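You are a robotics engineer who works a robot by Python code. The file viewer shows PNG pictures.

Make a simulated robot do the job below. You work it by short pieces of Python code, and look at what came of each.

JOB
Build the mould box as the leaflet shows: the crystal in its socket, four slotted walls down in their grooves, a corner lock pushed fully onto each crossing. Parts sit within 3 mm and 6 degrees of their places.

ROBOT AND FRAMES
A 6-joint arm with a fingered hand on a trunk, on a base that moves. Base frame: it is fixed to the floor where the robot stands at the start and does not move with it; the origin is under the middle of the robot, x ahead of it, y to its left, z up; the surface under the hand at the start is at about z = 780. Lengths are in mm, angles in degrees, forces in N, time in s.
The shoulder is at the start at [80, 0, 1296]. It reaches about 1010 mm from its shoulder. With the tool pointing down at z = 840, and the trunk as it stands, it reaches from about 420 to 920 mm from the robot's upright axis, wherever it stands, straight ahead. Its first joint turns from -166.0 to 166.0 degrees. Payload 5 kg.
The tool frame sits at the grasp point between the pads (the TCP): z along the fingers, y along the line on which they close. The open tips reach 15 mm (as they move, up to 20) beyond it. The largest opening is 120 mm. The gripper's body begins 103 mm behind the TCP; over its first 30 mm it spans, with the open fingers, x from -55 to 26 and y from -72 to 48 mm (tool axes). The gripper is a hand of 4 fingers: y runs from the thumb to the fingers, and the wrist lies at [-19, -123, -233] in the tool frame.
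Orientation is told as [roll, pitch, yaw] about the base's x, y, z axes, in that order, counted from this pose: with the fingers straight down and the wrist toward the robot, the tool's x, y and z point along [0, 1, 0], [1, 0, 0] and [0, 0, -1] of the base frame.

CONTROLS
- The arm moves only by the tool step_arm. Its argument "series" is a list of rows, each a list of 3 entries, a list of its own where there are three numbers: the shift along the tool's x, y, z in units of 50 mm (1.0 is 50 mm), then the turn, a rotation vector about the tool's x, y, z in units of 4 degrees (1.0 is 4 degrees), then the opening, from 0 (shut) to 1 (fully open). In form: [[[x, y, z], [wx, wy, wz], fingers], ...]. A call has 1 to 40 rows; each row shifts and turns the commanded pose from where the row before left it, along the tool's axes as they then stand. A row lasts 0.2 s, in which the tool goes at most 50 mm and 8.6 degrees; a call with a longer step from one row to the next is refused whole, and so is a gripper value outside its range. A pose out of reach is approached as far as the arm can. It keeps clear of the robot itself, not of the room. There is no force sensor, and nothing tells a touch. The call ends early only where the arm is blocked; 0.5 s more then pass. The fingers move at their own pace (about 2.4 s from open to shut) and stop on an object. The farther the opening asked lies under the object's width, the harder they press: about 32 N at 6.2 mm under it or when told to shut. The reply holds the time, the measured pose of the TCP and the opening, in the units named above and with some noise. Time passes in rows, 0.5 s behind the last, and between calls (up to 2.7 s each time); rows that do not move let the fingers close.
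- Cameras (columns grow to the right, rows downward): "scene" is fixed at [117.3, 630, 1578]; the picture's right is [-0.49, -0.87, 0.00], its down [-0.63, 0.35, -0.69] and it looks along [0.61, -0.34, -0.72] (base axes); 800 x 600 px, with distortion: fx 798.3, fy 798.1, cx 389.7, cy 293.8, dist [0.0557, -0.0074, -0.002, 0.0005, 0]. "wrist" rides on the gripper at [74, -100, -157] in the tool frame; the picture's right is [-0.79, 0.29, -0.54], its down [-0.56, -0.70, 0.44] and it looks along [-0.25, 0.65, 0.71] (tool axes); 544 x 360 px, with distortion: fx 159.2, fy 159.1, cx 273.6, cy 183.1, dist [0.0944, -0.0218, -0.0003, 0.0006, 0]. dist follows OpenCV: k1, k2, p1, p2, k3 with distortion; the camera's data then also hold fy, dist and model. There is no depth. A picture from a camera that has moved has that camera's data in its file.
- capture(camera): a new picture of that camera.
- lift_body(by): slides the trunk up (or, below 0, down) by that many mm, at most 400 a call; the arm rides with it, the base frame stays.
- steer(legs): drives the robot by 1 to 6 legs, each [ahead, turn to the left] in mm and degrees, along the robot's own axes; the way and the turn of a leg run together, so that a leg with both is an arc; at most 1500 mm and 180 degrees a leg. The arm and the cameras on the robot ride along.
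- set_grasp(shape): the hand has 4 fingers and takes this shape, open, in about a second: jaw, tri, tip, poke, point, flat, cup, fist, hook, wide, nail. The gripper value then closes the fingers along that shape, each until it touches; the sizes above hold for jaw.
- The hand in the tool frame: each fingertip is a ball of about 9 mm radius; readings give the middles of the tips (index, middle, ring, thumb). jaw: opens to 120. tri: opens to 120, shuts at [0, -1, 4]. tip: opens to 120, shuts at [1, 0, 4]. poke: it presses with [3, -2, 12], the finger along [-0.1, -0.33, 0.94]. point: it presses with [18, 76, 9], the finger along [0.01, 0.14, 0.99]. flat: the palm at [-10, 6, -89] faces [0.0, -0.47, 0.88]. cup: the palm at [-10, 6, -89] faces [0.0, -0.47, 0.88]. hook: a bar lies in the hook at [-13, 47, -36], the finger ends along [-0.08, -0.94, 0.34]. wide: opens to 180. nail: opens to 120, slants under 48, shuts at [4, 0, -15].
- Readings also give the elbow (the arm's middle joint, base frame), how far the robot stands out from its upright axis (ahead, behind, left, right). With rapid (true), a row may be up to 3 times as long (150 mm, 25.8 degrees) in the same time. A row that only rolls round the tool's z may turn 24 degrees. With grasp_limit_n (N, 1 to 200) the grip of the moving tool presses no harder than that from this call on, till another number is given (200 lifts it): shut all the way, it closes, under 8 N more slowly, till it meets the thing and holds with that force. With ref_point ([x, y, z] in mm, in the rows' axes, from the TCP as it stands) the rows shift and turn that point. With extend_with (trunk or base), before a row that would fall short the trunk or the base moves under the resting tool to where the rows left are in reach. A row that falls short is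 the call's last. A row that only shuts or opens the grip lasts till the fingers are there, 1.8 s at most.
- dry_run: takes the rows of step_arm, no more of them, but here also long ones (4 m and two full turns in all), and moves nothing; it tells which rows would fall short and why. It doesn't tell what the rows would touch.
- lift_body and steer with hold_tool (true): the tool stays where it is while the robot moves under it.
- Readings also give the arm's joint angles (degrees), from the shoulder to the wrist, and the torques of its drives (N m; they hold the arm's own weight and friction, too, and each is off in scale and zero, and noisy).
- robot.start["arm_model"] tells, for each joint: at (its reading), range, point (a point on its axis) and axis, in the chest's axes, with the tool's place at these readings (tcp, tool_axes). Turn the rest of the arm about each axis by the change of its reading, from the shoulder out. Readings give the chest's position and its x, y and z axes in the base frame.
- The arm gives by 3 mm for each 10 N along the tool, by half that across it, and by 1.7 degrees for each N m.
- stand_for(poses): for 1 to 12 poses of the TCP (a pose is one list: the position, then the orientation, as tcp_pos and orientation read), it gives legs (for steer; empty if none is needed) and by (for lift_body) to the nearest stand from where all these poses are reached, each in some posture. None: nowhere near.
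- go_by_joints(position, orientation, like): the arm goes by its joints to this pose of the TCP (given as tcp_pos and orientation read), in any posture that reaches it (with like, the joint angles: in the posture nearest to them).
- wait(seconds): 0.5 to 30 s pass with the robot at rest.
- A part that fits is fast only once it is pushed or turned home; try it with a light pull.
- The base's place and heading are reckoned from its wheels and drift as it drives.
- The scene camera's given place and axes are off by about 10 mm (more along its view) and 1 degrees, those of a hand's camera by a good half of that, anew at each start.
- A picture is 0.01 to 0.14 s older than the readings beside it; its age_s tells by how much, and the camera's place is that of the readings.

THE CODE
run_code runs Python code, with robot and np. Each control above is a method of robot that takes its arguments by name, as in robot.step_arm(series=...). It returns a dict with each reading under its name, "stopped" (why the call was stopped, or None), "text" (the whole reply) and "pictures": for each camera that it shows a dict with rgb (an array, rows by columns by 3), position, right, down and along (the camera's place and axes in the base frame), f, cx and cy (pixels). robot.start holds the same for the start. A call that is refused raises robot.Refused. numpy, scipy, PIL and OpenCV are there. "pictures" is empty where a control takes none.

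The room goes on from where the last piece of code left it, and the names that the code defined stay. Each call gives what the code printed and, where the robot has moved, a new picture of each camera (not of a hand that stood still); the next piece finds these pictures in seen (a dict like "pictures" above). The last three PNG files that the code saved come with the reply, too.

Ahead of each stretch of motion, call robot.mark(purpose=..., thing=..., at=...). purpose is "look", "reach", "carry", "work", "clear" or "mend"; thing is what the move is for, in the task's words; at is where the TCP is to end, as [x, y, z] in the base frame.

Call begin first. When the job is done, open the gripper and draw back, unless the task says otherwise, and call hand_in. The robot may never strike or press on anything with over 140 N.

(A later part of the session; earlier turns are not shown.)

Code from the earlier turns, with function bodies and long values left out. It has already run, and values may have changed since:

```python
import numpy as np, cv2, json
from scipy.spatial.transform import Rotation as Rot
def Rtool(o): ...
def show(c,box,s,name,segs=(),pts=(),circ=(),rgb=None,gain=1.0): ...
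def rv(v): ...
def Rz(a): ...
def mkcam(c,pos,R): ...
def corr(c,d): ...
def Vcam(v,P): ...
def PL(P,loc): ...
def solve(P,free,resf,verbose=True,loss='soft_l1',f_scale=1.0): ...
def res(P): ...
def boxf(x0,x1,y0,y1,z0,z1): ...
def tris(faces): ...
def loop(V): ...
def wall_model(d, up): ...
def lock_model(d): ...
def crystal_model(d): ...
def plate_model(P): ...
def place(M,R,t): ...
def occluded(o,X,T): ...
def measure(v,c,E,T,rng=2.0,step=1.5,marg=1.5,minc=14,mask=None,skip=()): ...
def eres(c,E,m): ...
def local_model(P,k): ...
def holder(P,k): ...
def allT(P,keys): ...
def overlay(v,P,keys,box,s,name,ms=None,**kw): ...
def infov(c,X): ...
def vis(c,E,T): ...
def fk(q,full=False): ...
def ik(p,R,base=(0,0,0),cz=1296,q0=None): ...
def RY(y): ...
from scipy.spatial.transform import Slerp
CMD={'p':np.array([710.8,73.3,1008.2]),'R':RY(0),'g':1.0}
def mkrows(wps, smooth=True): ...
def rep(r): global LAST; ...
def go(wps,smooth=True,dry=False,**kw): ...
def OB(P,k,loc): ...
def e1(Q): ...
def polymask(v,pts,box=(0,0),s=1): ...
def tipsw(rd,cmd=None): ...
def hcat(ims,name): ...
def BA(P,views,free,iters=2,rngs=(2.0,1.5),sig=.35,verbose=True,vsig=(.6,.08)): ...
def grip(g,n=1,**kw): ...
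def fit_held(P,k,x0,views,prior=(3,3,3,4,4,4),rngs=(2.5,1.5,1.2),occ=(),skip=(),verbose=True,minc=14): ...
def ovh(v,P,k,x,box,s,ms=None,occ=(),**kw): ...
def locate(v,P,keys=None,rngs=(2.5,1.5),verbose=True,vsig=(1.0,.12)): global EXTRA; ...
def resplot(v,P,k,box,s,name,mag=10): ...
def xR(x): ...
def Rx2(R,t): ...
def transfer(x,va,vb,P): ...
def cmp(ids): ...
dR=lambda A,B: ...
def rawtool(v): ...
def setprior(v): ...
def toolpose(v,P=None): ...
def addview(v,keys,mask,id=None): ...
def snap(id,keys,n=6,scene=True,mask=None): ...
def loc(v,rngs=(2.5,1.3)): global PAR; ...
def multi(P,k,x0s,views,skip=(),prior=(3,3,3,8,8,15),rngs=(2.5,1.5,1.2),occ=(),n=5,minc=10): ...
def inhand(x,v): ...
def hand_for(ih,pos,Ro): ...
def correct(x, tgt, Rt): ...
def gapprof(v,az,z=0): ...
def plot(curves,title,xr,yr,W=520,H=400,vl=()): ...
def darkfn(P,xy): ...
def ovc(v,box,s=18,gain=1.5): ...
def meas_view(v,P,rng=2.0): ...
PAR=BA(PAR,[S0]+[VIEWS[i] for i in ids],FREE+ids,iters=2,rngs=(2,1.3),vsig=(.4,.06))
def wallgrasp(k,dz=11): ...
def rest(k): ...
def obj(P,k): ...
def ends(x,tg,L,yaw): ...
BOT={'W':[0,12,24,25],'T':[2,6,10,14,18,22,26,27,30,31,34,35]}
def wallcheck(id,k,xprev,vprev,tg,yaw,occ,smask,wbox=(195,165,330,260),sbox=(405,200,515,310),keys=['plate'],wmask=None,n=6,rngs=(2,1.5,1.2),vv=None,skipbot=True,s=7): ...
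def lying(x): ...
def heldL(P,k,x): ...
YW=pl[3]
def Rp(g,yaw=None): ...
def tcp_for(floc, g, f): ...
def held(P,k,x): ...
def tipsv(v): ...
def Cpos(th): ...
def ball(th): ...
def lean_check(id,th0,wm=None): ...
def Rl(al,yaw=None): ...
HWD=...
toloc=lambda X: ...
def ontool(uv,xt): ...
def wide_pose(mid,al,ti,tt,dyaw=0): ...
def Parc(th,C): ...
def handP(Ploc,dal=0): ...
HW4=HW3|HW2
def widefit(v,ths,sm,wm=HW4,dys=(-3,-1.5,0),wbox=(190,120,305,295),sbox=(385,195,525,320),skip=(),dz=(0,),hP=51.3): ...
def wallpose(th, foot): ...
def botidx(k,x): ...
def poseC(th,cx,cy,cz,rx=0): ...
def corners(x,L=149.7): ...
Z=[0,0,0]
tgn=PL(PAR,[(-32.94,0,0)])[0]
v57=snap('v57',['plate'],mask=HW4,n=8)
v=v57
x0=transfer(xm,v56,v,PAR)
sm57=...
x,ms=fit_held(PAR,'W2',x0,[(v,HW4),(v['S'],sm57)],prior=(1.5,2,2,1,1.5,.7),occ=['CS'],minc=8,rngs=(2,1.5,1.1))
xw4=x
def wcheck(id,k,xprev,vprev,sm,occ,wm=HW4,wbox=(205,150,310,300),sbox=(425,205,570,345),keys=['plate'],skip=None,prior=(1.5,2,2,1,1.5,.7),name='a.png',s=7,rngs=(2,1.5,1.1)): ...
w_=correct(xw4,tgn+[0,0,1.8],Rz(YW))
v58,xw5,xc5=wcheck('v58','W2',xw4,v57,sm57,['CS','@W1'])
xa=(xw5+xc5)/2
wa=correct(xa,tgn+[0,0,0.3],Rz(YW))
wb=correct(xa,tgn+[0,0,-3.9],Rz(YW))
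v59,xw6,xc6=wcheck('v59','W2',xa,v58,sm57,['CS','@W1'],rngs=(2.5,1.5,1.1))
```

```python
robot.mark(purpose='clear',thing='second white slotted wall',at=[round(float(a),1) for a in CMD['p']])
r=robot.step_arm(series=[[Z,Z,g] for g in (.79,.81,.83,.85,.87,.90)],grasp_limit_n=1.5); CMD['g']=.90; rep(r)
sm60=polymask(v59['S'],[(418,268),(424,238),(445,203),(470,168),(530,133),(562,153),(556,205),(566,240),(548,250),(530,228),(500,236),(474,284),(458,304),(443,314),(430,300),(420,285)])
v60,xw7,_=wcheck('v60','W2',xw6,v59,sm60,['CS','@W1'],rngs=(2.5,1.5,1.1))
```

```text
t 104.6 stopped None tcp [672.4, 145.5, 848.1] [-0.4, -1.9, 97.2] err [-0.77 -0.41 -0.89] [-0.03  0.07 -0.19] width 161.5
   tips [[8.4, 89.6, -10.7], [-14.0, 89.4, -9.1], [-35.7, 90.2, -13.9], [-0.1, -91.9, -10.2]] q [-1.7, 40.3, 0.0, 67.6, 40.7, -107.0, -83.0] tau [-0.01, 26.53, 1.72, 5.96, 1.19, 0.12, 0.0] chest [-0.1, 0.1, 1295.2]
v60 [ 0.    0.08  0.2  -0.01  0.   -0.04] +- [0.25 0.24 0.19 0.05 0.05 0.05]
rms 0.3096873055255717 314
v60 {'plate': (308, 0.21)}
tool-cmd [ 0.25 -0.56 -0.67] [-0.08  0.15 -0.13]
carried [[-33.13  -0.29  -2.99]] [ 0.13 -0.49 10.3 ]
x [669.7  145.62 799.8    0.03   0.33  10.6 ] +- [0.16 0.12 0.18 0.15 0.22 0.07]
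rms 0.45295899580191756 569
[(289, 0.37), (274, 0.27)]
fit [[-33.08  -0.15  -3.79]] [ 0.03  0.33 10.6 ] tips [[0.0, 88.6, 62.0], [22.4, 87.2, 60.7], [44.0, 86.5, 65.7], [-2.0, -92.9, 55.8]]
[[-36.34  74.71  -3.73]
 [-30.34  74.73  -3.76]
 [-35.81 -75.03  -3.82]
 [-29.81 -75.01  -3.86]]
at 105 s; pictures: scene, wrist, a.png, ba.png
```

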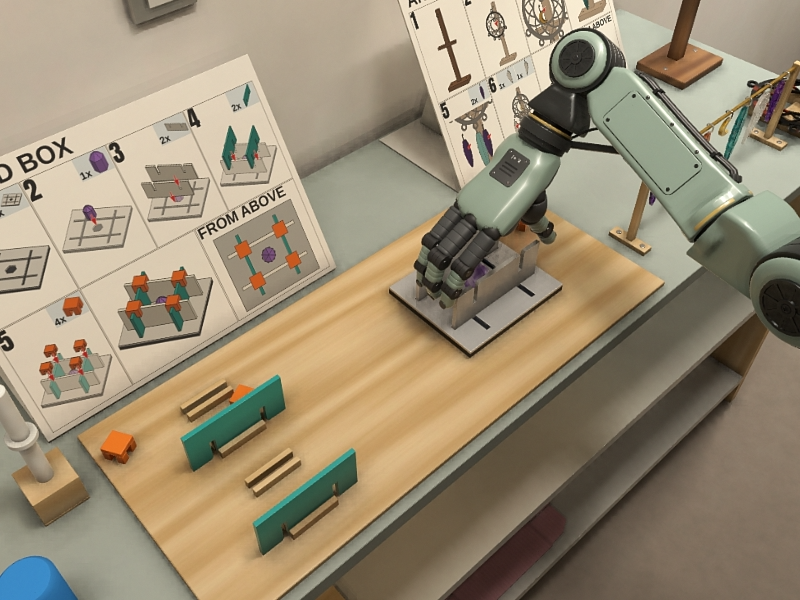

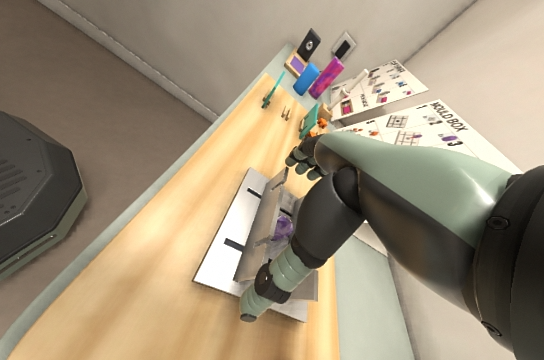

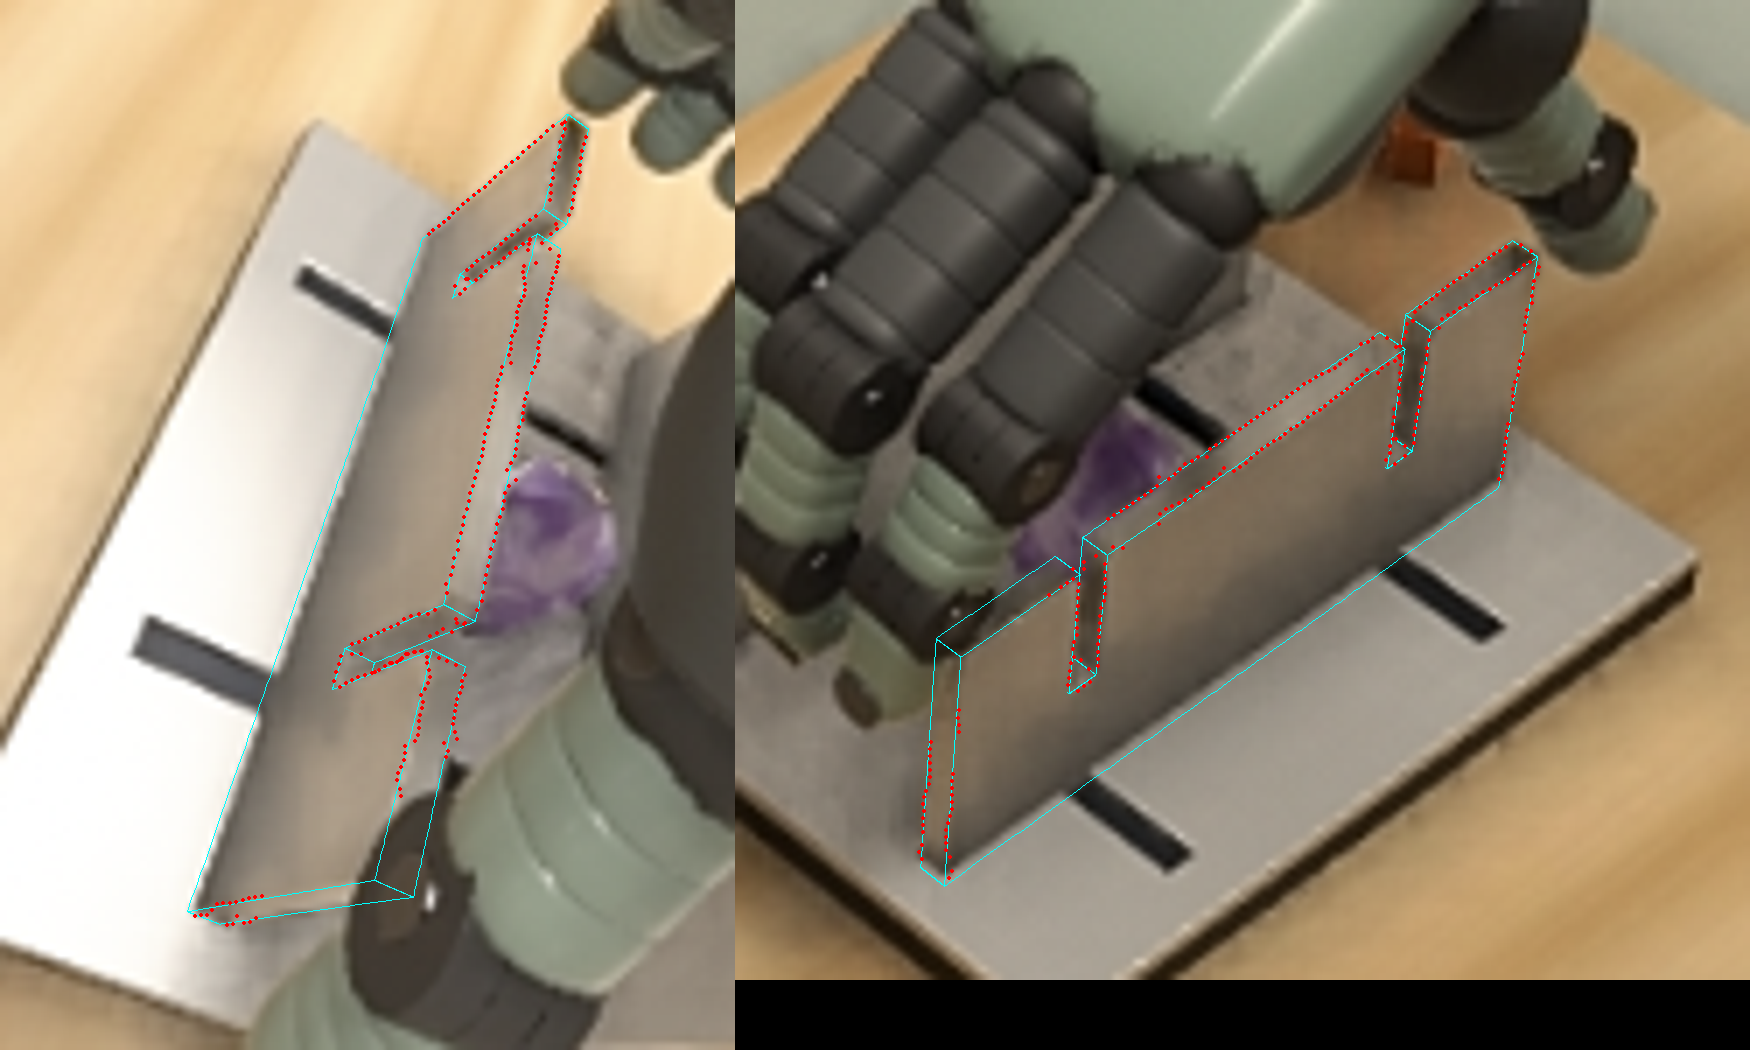

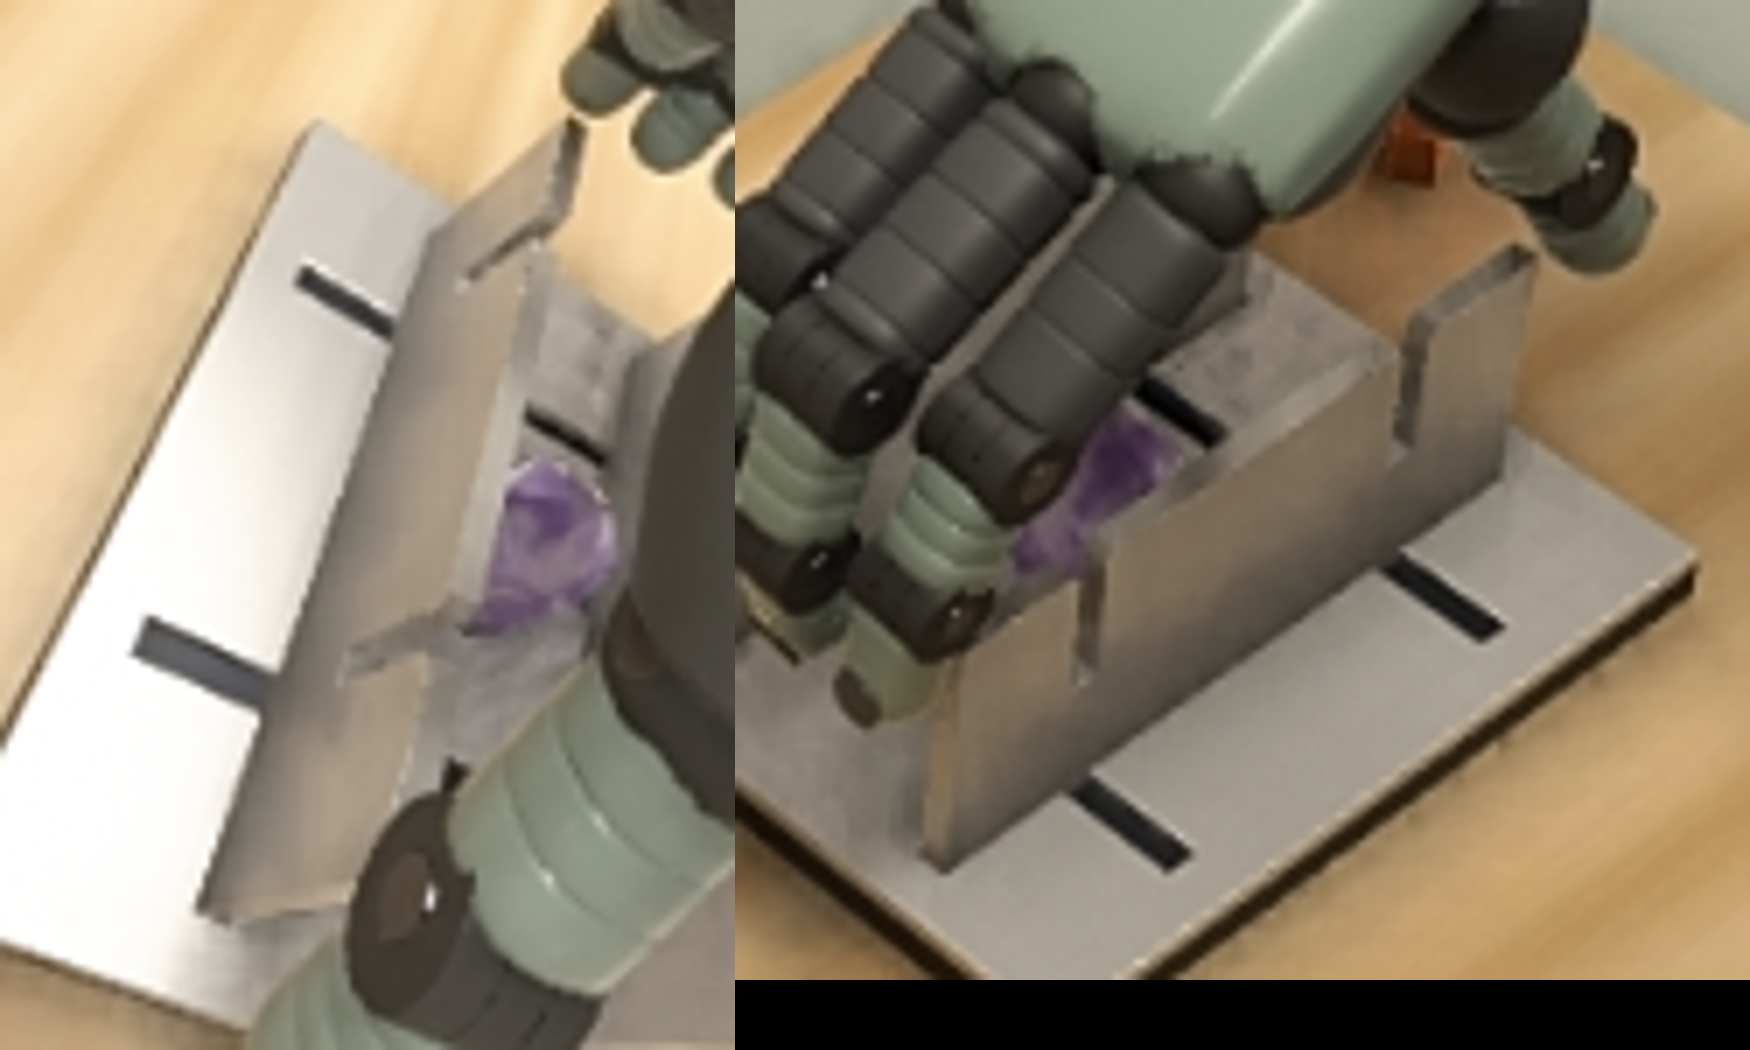

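```python
PAR['@W2']=np.r_[PL(PAR,[(-33.05,-0.15,-3.9)])[0],0,0,YW+.1]; PAR['@W1']=np.r_[PL(PAR,[(32.87,0.25,-3.9)])[0],0,0,YW+.1]
TI2,TT2=(8.1,70.5,3.0),(-0.1,-70.8,1.2)
lt2=toloc(np.r_[PAR['T2'][:2],PAR['bz'][0]+PAR['td'][1]])[0]; lt1=toloc(np.r_[PAR['T1'][:2],PAR['bz'][0]+PAR['td'][1]])[0]; print(lt2,lt1)
ph,Rh=wide_pose(lt2+[0,1.2,16],0,TI2,TT2,dyaw=0.18)
print(ik(*wide_pose(lt1+[0,0,20],0,TI2,TT2),q0=LAST['joint angles']),ik(*wide_pose(lt2+[0,0,80],0,TI2,TT2),q0=LAST['joint angles']))
p0=CMD['p'].copy(); p1=p0+[0,0,27]; p2=p0+(ph-p0)*.5; p2[2]=p0[2]+36; p3=p0+(ph-p0)*.94; p3[2]=ph[2]+10
wps=[(p1,None,.90,3),(p2,None,.88,5),(p3,Rh,.79,4),(ph,Rh,.79,2)]
robot.mark(purpose='reach',thing='first teal slotted wall',at=[round(float(a),1) for a in ph+[0,0,-26]])
go(wps)
v61=snap('v61',['T1','T2'],mask=HW4,n=6); v=v61
v['occ']=['T1','T2']; loc(v)
c=Vcam(v,PAR)
overlay(v,PAR,['T1','T2'],(160,100,360,330),5,'b.png',circ=[(t,9) for t in tipsv(v)],gain=1.2)
print(toloc(tipsv(v))-lt2)
```

```text
[-109.57  361.3    45.91] [ 20.34 361.77  45.91]
(array([-32.32,  69.69,   0.  ,  11.93,  36.63, -67.83, -74.75]), np.float64(2.16268813196918)) (array([-36.82,  41.75,   0.  ,  79.81,  32.55, -98.94, -48.49]), np.float64(2.590893393531052e-13))
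t 108.1 stopped None tcp [534.7, 488.2, 867.4] [0.0, -1.0, 97.2] err [ 1.77 -0.93 -0.2 ] [ 0.27  0.01 -0.06] width 143.9
   tips [[6.3, 80.8, -2.7], [-14.6, 80.4, -2.5], [-34.8, 81.0, -6.5], [-0.5, -81.0, -5.0]] q [-36.7, 38.3, 0.0, 74.8, 32.3, -91.8, -53.2] tau [-0.17, 26.48, 2.42, 7.4, 1.05, 0.75, 0.02] chest [-0.1, 0.3, 1295.2]
v61 [-0.43  0.41 -0.07 -0.05 -0.03  0.01] +- [0.24 0.27 0.29 0.06 0.06 0.06]
rms 0.35176694850924906 310
v61 {'T1': (119, 0.46), 'T2': (185, 0.25)}
tool-cmd [ 1.39 -1.52 -1.09] [ 0.14  0.12 -0.13]
[[  3.42  80.33  20.96]
 [ 24.26  78.74  20.71]
 [ 44.47  78.13  24.68]
 [  0.98 -81.61  20.76]]
at 108 s; pictures: scene, wrist, b.png
```

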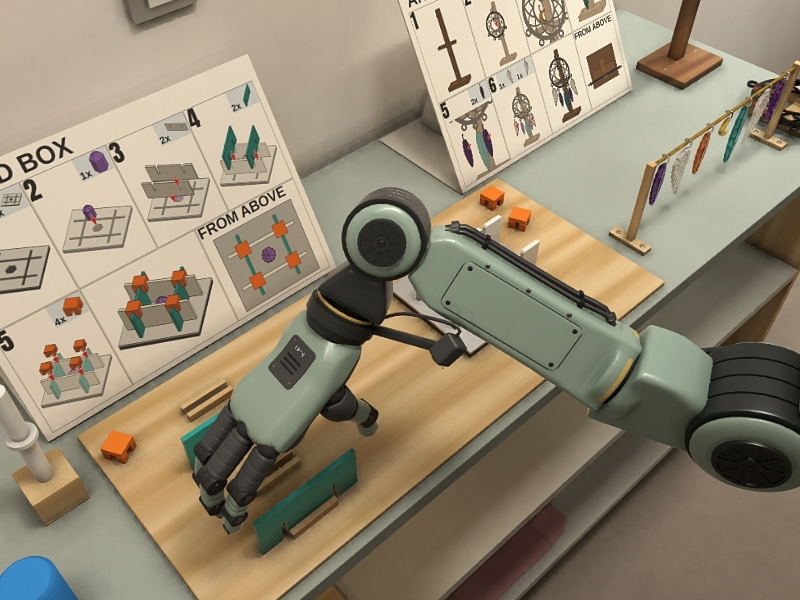

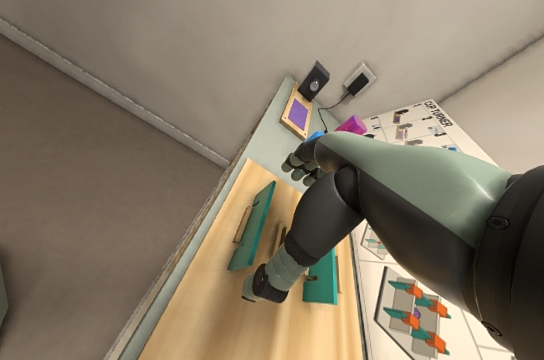

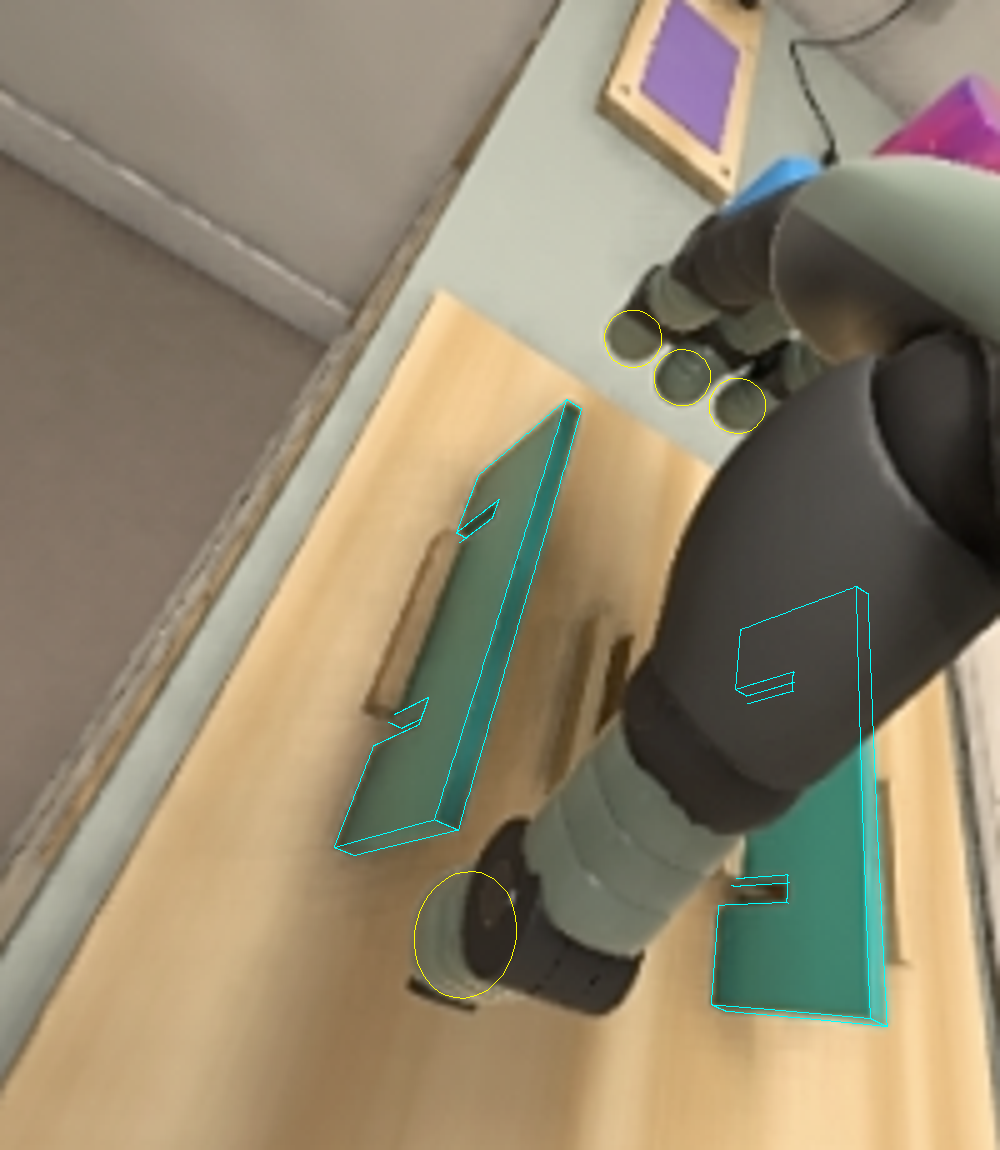

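```python
pg,Rg=wide_pose(lt2+[-1.4,1.0,-9.0],0,TI2,TT2,dyaw=0.45)
go([(pg,Rg,.76,4),(pg,Rg,.65,1),(pg,Rg,.65,5)],grasp_limit_n=6)
HW5=HW4|polymask(v61,[(440,870),(470,790),(510,780),(610,690),(640,600),(690,480),(600,420),(570,380),(580,330),(640,260),(700,300),(700,700),(640,1000),(420,980)],(160,100),5)
v62=snap('v62',['T1'],mask=HW5,n=6); v=v62
show(v,(200,130,350,330),6,'b.png',circ=[],gain=1.3)
x,ms=fit_held(PAR,'T2',rest('T2'),[(v,HW4)],prior=(1.5,2,1.5,.5,1,.5),minc=8,rngs=(2.5,1.5,1.1),skip=BOT['T']); print(x-rest('T2'),'tips',((tipsv(v)-x[:3])@xR(x)).round(1).tolist())
xt1=x
hcat([ovh(v,PAR,'T2',x,(215,135,330,320),6,ms[0],gain=1.3),ovh(v['S'],PAR,'T2',x,(190,390,400,580),5)],'a.png')
```

```text
t 110.4 stopped None tcp [532.6, 487.4, 843.2] [0.1, -0.7, 97.6] err [ 1.01 -1.3   0.6 ] [-0.04  0.07  0.07] width 123.5
   tips [[7.6, 73.2, 2.1], [-13.6, 67.9, 4.4], [-35.1, 67.6, 0.3], [0.0, -71.2, 1.9]] q [-36.8, 37.3, 0.0, 72.4, 32.3, -89.2, -55.2] tau [0.14, 24.87, 2.57, 6.99, 0.94, 0.78, -0.08] chest [-0.3, 0.0, 1295.2]
x [528.66 488.46 789.24   0.2    0.81  11.01] +- [0.32 0.48 0.63 0.31 0.37 0.17]
rms 0.43800897308262554 291
[(285, 0.32)]
[-0.53  1.14 -0.94  0.2   0.81  0.43] tips [[-0.5, 72.5, 52.0], [20.3, 66.0, 49.8], [41.7, 64.4, 54.2], [-1.4, -72.1, 50.5]]
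at 110 s; pictures: scene, wrist, b.png, a.png
```

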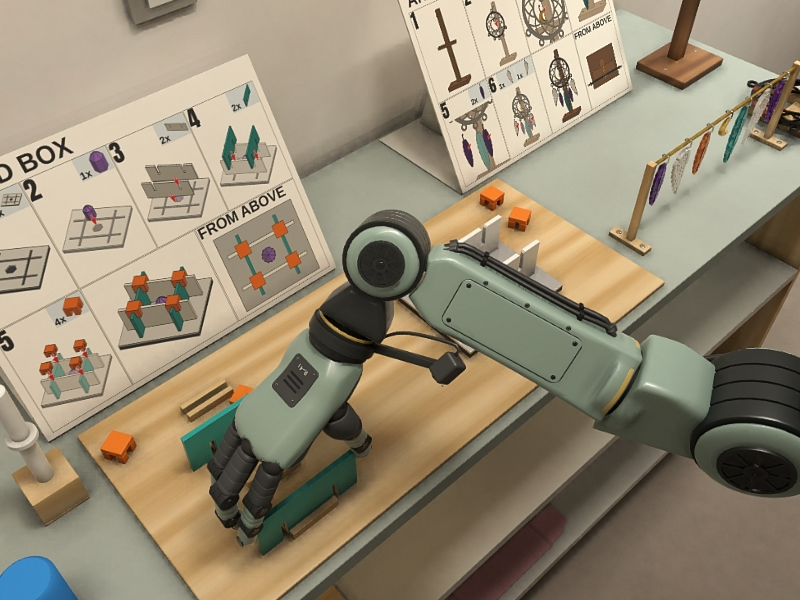

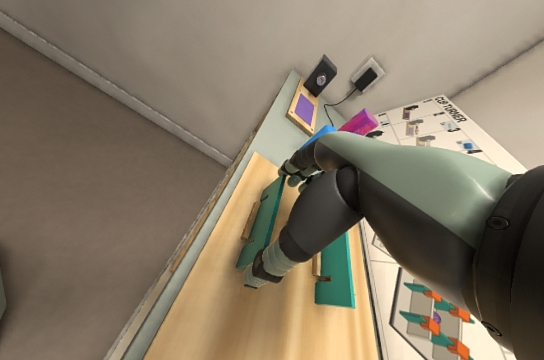

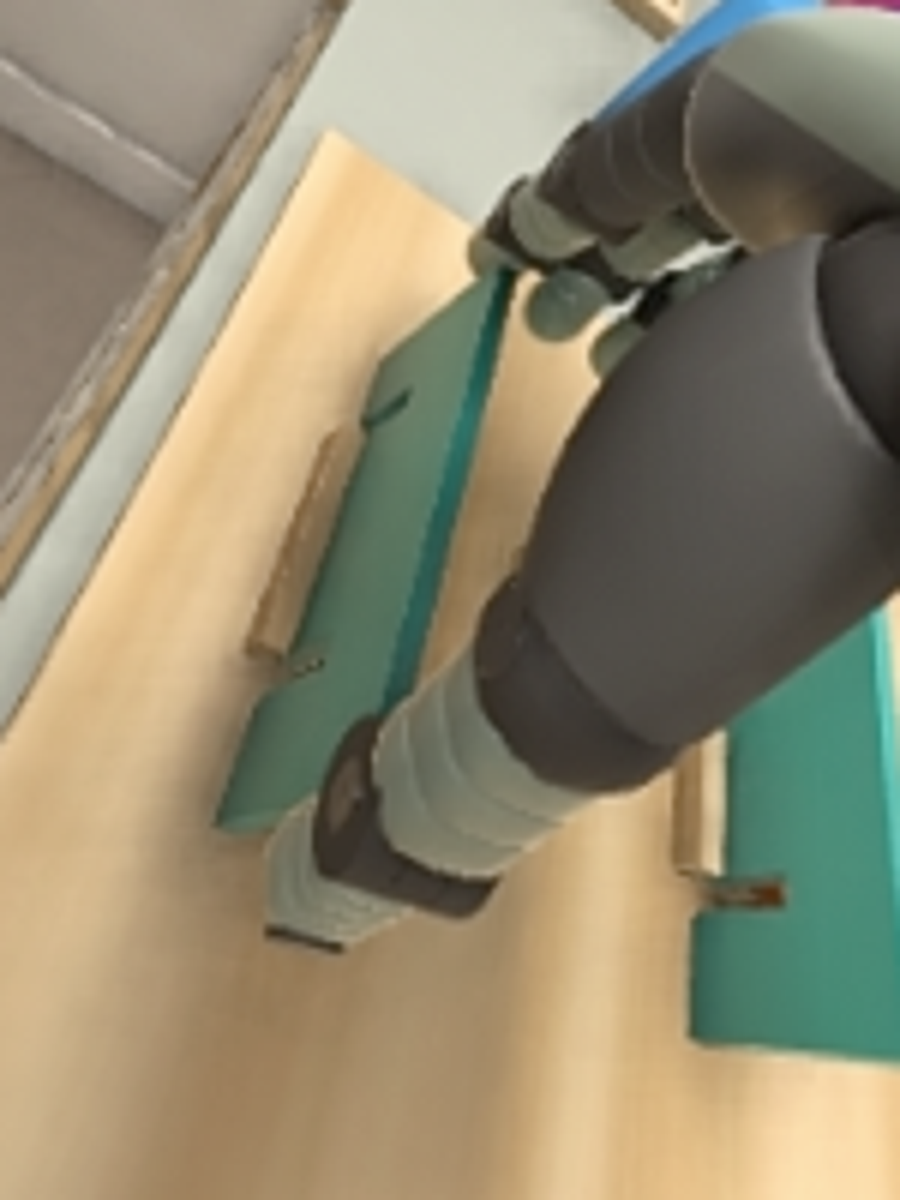

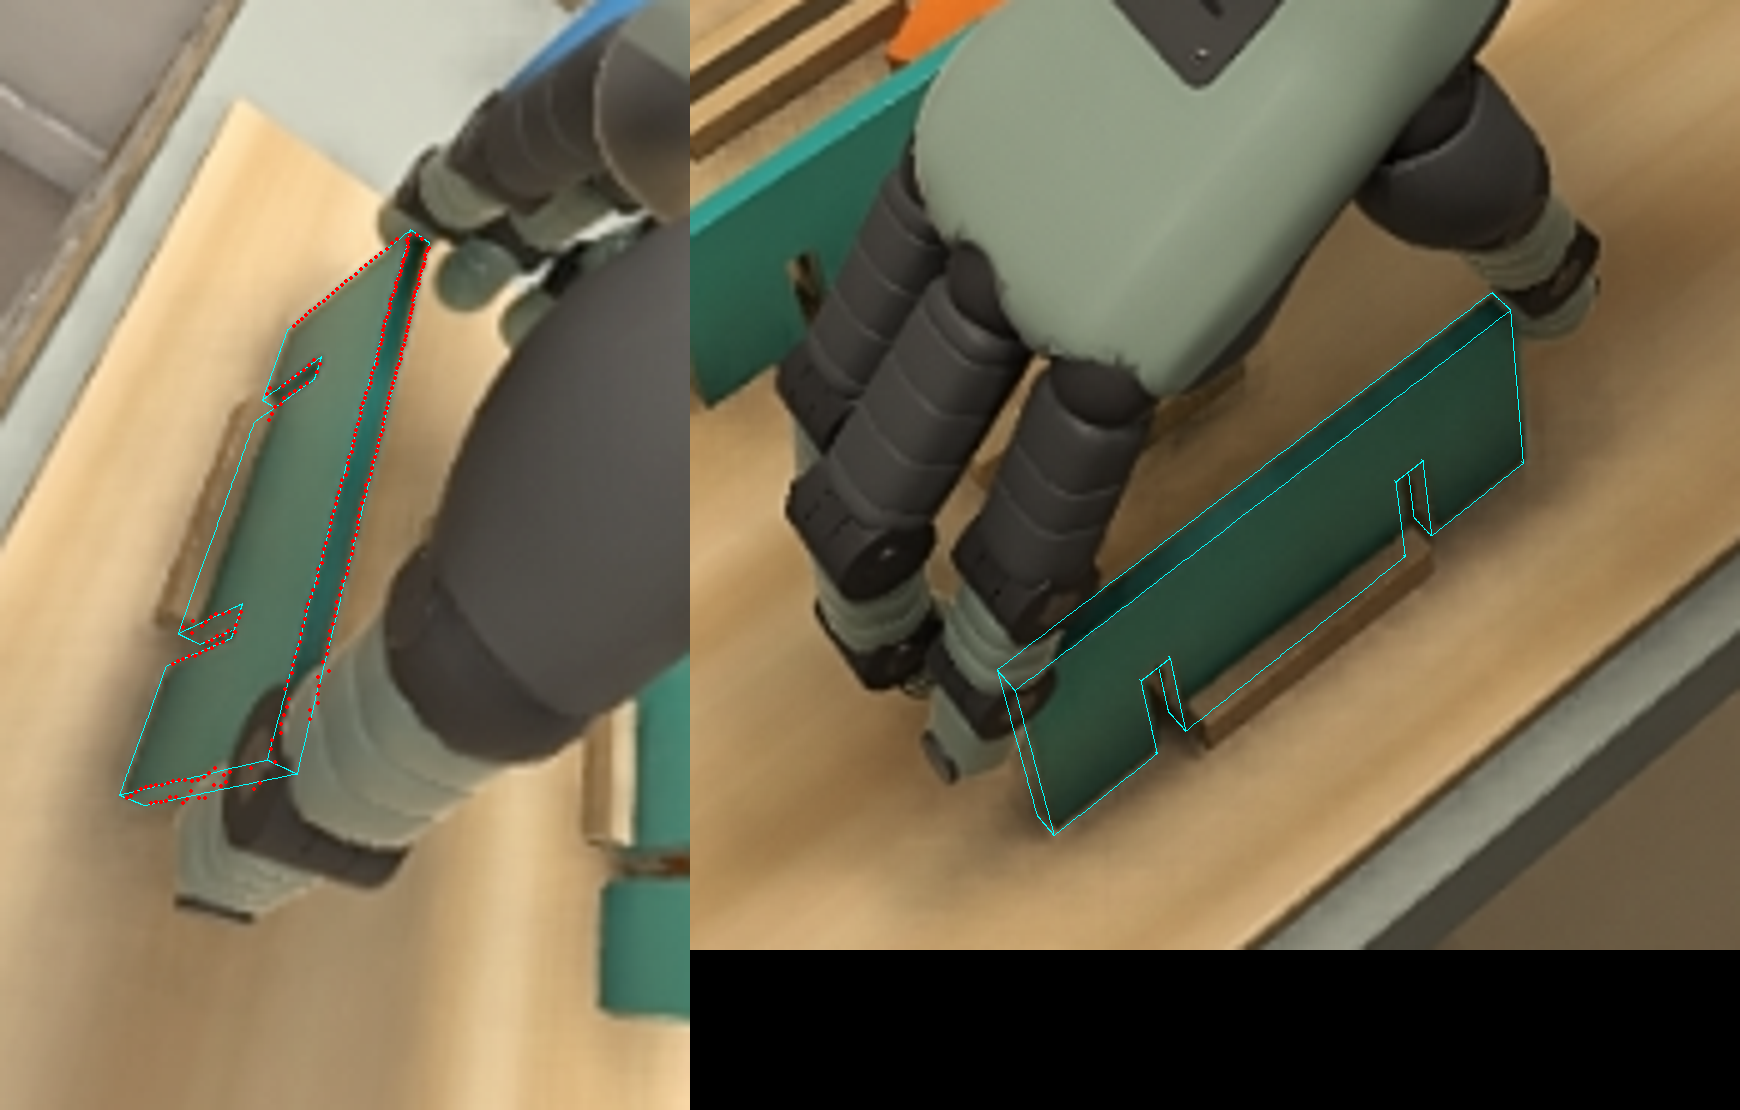

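```python
HW6=polymask(v62,[(899,0),(800,5),(720,35),(585,120),(530,170),(500,180),(460,245),(475,275),(505,268),(522,280),(520,325),(545,350),(585,350),(595,385),(540,480),(515,560),(470,610),(468,650),(380,710),(345,725),(310,795),(260,850),(255,945),(345,960),(420,925),(485,925),(510,880),(600,805),(670,785),(899,600)],(200,130),6)|HWD&(np.arange(544)[None]>345)
sm62=polymask(v62['S'],[(80,370),(210,150),(230,70),(300,0),(830,0),(800,70),(920,230),(915,310),(860,350),(820,320),(760,260),(660,240),(480,400),(410,600),(370,680),(310,690),(320,770),(260,790),(200,700),(110,610)],(190,390),5)
v=v62; v['mask']=HW6; v['occ']=['T1']; loc(v)
x,ms=fit_held(PAR,'T2',xt1,[(v,HW6),(v['S'],sm62)],prior=(1.5,2,1,.5,1,.5),minc=8,rngs=(2,1.5,1.1),skip=BOT['T']); print(x-rest('T2'),'tips',((tipsv(v)-x[:3])@xR(x)).round(1).tolist())
xt1=x
tgA=PL(PAR,[(0,-42.0,0)])[0]; RT=Rz(YW-90)
off=toolpose(v)[0]-CMD['p']
ph,Rh=correct(xt1,tgA+[0,0,55.7+9],RT); ph=ph+off*.7
pf,_=correct(xt1,tgA+[0,0,-4],RT)
p0=CMD['p'].copy(); S=Slerp([0,1],Rot.from_matrix([CMD['R'],Rh]))
pa=p0+[0,0,22]; pb=p0+(ph-p0)*.1; pb[2]=p0[2]+62; pc=p0+(ph-p0)*.5; pc[2]=ph[2]+14; pd=p0+(ph-p0)*.96; pd[2]=ph[2]+9
wps=[(pa,None,.65,3),(pb,S(.08).as_matrix(),.65,3),(pc,S(.55).as_matrix(),.65,6),(pd,S(.99).as_matrix(),.65,6),(ph,Rh,.65,3)]
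print(ph,ik(ph,Rh,q0=LAST['joint angles']))
go(wps,dry=True);
```

```text
v62 [ 0.    0.31 -0.25 -0.05  0.01  0.01] +- [0.3  0.34 0.38 0.06 0.06 0.06]
rms 0.3904614917447251 169
v62 {'T1': (163, 0.4)}
tool-cmd [ 1.02 -1.25 -0.18] [0.09 0.11 0.08]
x [528.8  487.79 789.33   0.17   0.82  10.79] +- [0.15 0.09 0.4  0.18 0.29 0.09]
rms 0.40173185169691966 580
[(247, 0.26), (327, 0.29)]
[-0.4   0.47 -0.86  0.17  0.82  0.21] tips [[-0.6, 72.6, 51.8], [20.3, 66.2, 49.7], [41.7, 64.7, 54.1], [-1.0, -72.0, 50.4]]
[711.41 107.54 921.47] (array([ -8.48,  29.25,   0.  , 101.71,  -1.45, -93.38,   0.47]), np.float64(1.2103840855394602e-13))
22 every row is in reach
fingertips at the last pose, as now bent (base frame): [[783.0, 124.0, 920.0], [782.0, 102.0, 918.0], [783.0, 81.0, 922.0], [641.0, 98.0, 919.0]]
at 110 s; pictures: scene, wrist
```

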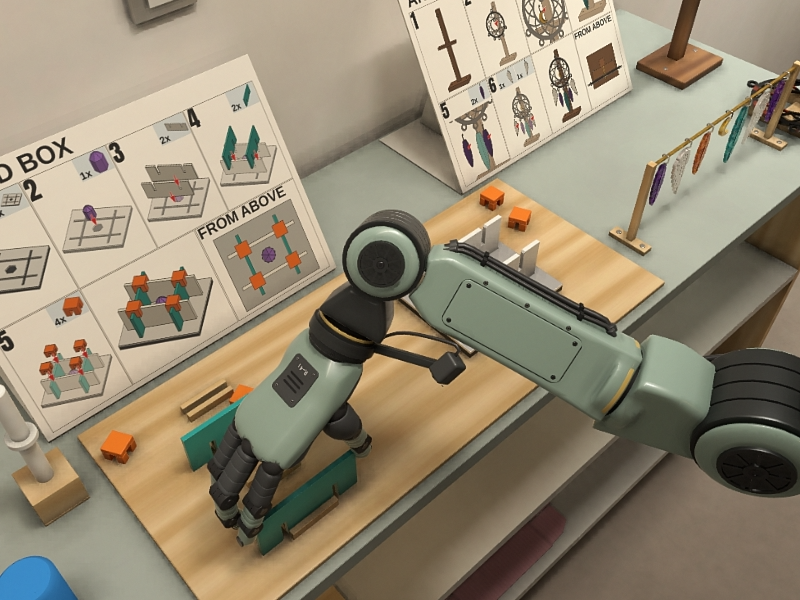

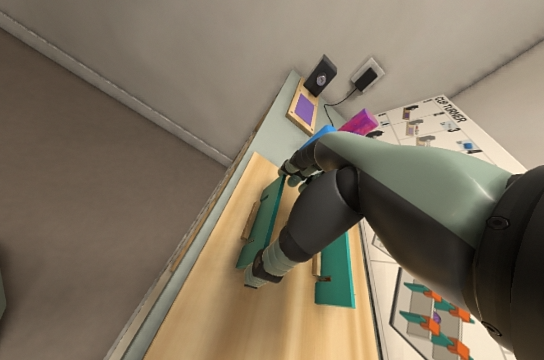

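```python
robot.mark(purpose='carry',thing='first teal slotted wall',at=[round(float(a),1) for a in pf])
go([(CMD['p']+[0,0,9],None,.65,2)])
v63=snap('v63',['T1'],mask=HW6,n=6); v=v63
v['occ']=['T1']; loc(v); x0=transfer(xt1,v62,v,PAR)
sm63=np.roll(sm62,-5,0)|sm62
x,ms=fit_held(PAR,'T2',x0,[(v,HW6),(v['S'],sm63)],prior=(1.5,2,2,1,1,.5),minc=8,rngs=(2.5,1.5,1.1),skip=BOT['T']); print(x0,x-x0,'tips',((tipsv(v)-x[:3])@xR(x)).round(1).tolist())
xt2=x
hcat([ovh(v,PAR,'T2',x,(215,135,330,320),6,ms[0],gain=1.3),ovh(v['S'],PAR,'T2',x,(190,390,400,580),5,ms[1])],'a.png')
```

```text
t 111.3 stopped None tcp [532.2, 487.7, 850.8] [0.0, -0.7, 97.6] err [ 0.61 -1.   -0.8 ] [-0.03 -0.02  0.07] width 123.5
   tips [[7.6, 73.2, 2.1], [-13.6, 67.9, 4.4], [-35.1, 67.6, 0.3], [0.2, -71.1, 1.0]] q [-36.9, 37.4, 0.0, 73.8, 32.3, -90.4, -54.4] tau [0.61, 26.35, 1.48, 6.87, 1.06, 0.72, 0.01] chest [-0.1, 0.3, 1295.2]
v63 [-0.37  0.3   0.03 -0.03 -0.03  0.03] +- [0.3  0.34 0.38 0.06 0.06 0.06]
rms 0.45974591171427104 171
v63 {'T1': (165, 0.47)}
tool-cmd [-0.16 -1.38 -0.59] [-0.03 -0.04  0.1 ]
x [528.39 487.65 797.73  -0.04   0.09  10.85] +- [0.14 0.09 0.47 0.2  0.32 0.09]
rms 0.3639794977725983 546
[(244, 0.21), (296, 0.28)]
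[527.75 487.55 797.91   0.03   0.7   10.81] [ 0.63  0.1  -0.17 -0.07 -0.61  0.04] tips [[-0.6, 72.6, 52.1], [20.2, 66.1, 49.8], [41.7, 64.6, 53.9], [-1.4, -71.9, 51.4]]
at 111 s; pictures: scene, wrist, a.png
```

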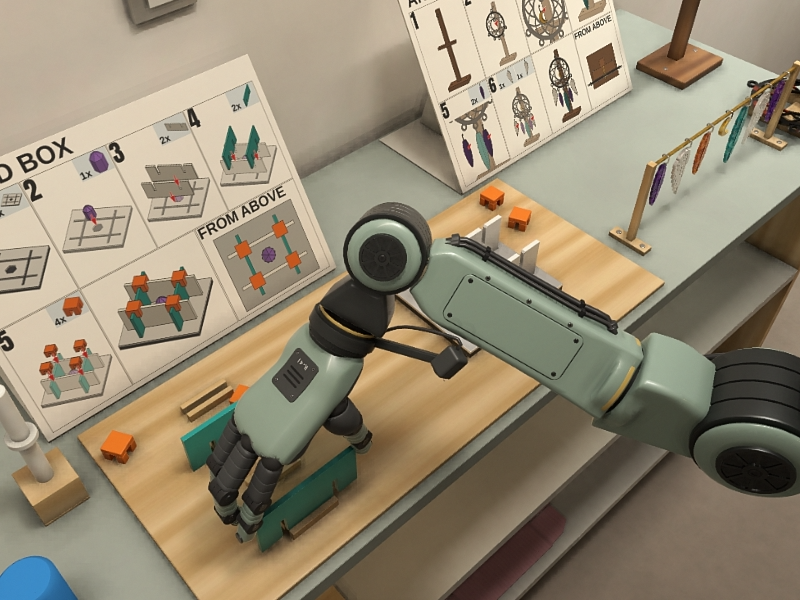

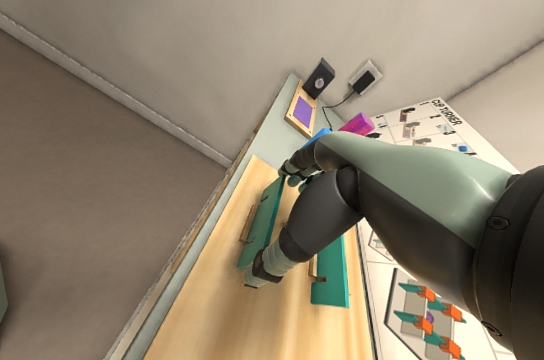

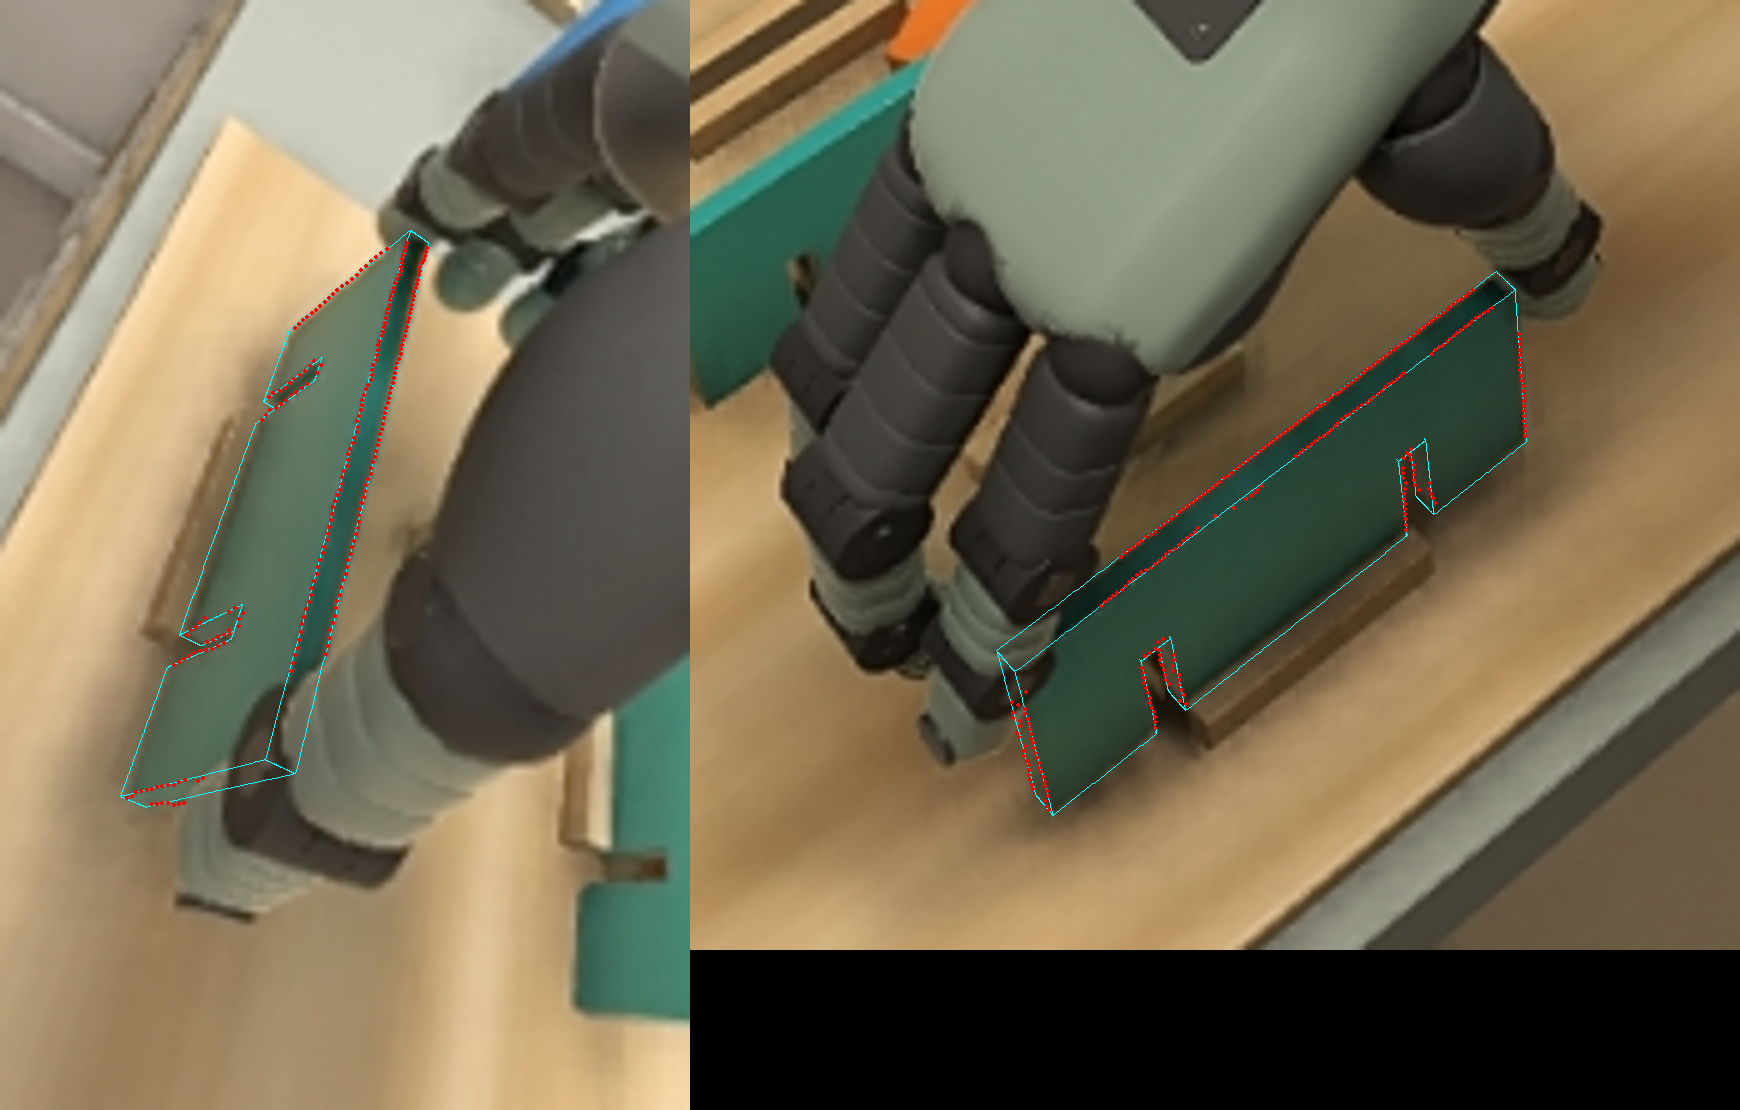

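```python
off=toolpose(v63)[0]-CMD['p']
ph,Rh=correct(xt2,tgA+[0,0,55.7+7],RT); ph=ph+off*.7
p0=CMD['p'].copy(); S=Slerp([0,1],Rot.from_matrix([CMD['R'],Rh]))
pa=p0+[0,0,14]; pb=p0+(ph-p0)*.1; pb[2]=p0[2]+52; pc=p0+(ph-p0)*.5; pc[2]=ph[2]+14; pd=p0+(ph-p0)*.96; pd[2]=ph[2]+9
go([(pa,None,.65,2),(pb,S(.08).as_matrix(),.65,3),(pc,S(.55).as_matrix(),.65,6),(pd,S(.99).as_matrix(),.65,6),(ph,Rh,.65,3)])
v64=snap('v64',['plate','@W1','@W2'],mask=HW6,n=8); v=v64
PAR['@T2']=transfer(xt2,v63,v,PAR); v['occ']=['plate','CS','@W1','@W2','@T2']; loc(v); x0=transfer(xt2,v63,v,PAR); PAR['@T2']=x0
print('carried',toloc(x0[:3]),x0[3:])
overlay(v,PAR,['plate','@W1','@W2','@T2'],(170,140,340,310),7,'w1.png',gain=1.2)
overlay(v['S'],PAR,['plate','@W1','@W2','@T2'],(385,140,585,360),6,'s1.png',gain=1.2);
```

```text
t 115.9 stopped None tcp [712.8, 106.2, 919.4] [0.0, -1.0, 7.4] err [ 2.16 -0.14 -0.35] [ 0.1  -0.22  0.32] width 116.4
   tips [[7.6, 65.3, 5.2], [-14.7, 68.0, 4.5], [-34.9, 67.6, 1.7], [-0.6, -68.0, 3.1]] q [-7.9, 28.8, 0.0, 101.8, -0.3, -92.6, 0.3] tau [0.33, 22.82, 2.41, 6.73, 0.04, 1.44, -0.03] chest [-0.2, 0.2, 1295.2]
v64 [-0.22  0.03 -0.6   0.09  0.06  0.11] +- [0.26 0.24 0.2  0.05 0.05 0.04]
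rms 0.37013075572091947 733
v64 {'plate': (457, 0.24), '@W1': (136, 0.48), '@W2': (134, 0.3)}
tool-cmd [ 1.23  0.44 -0.04] [ 0.05 -0.36  0.33]
carried [[  2.69 -43.12  62.85]] [  0.4    0.01 -79.37]
at 116 s; pictures: scene, wrist, w1.png, s1.png
```

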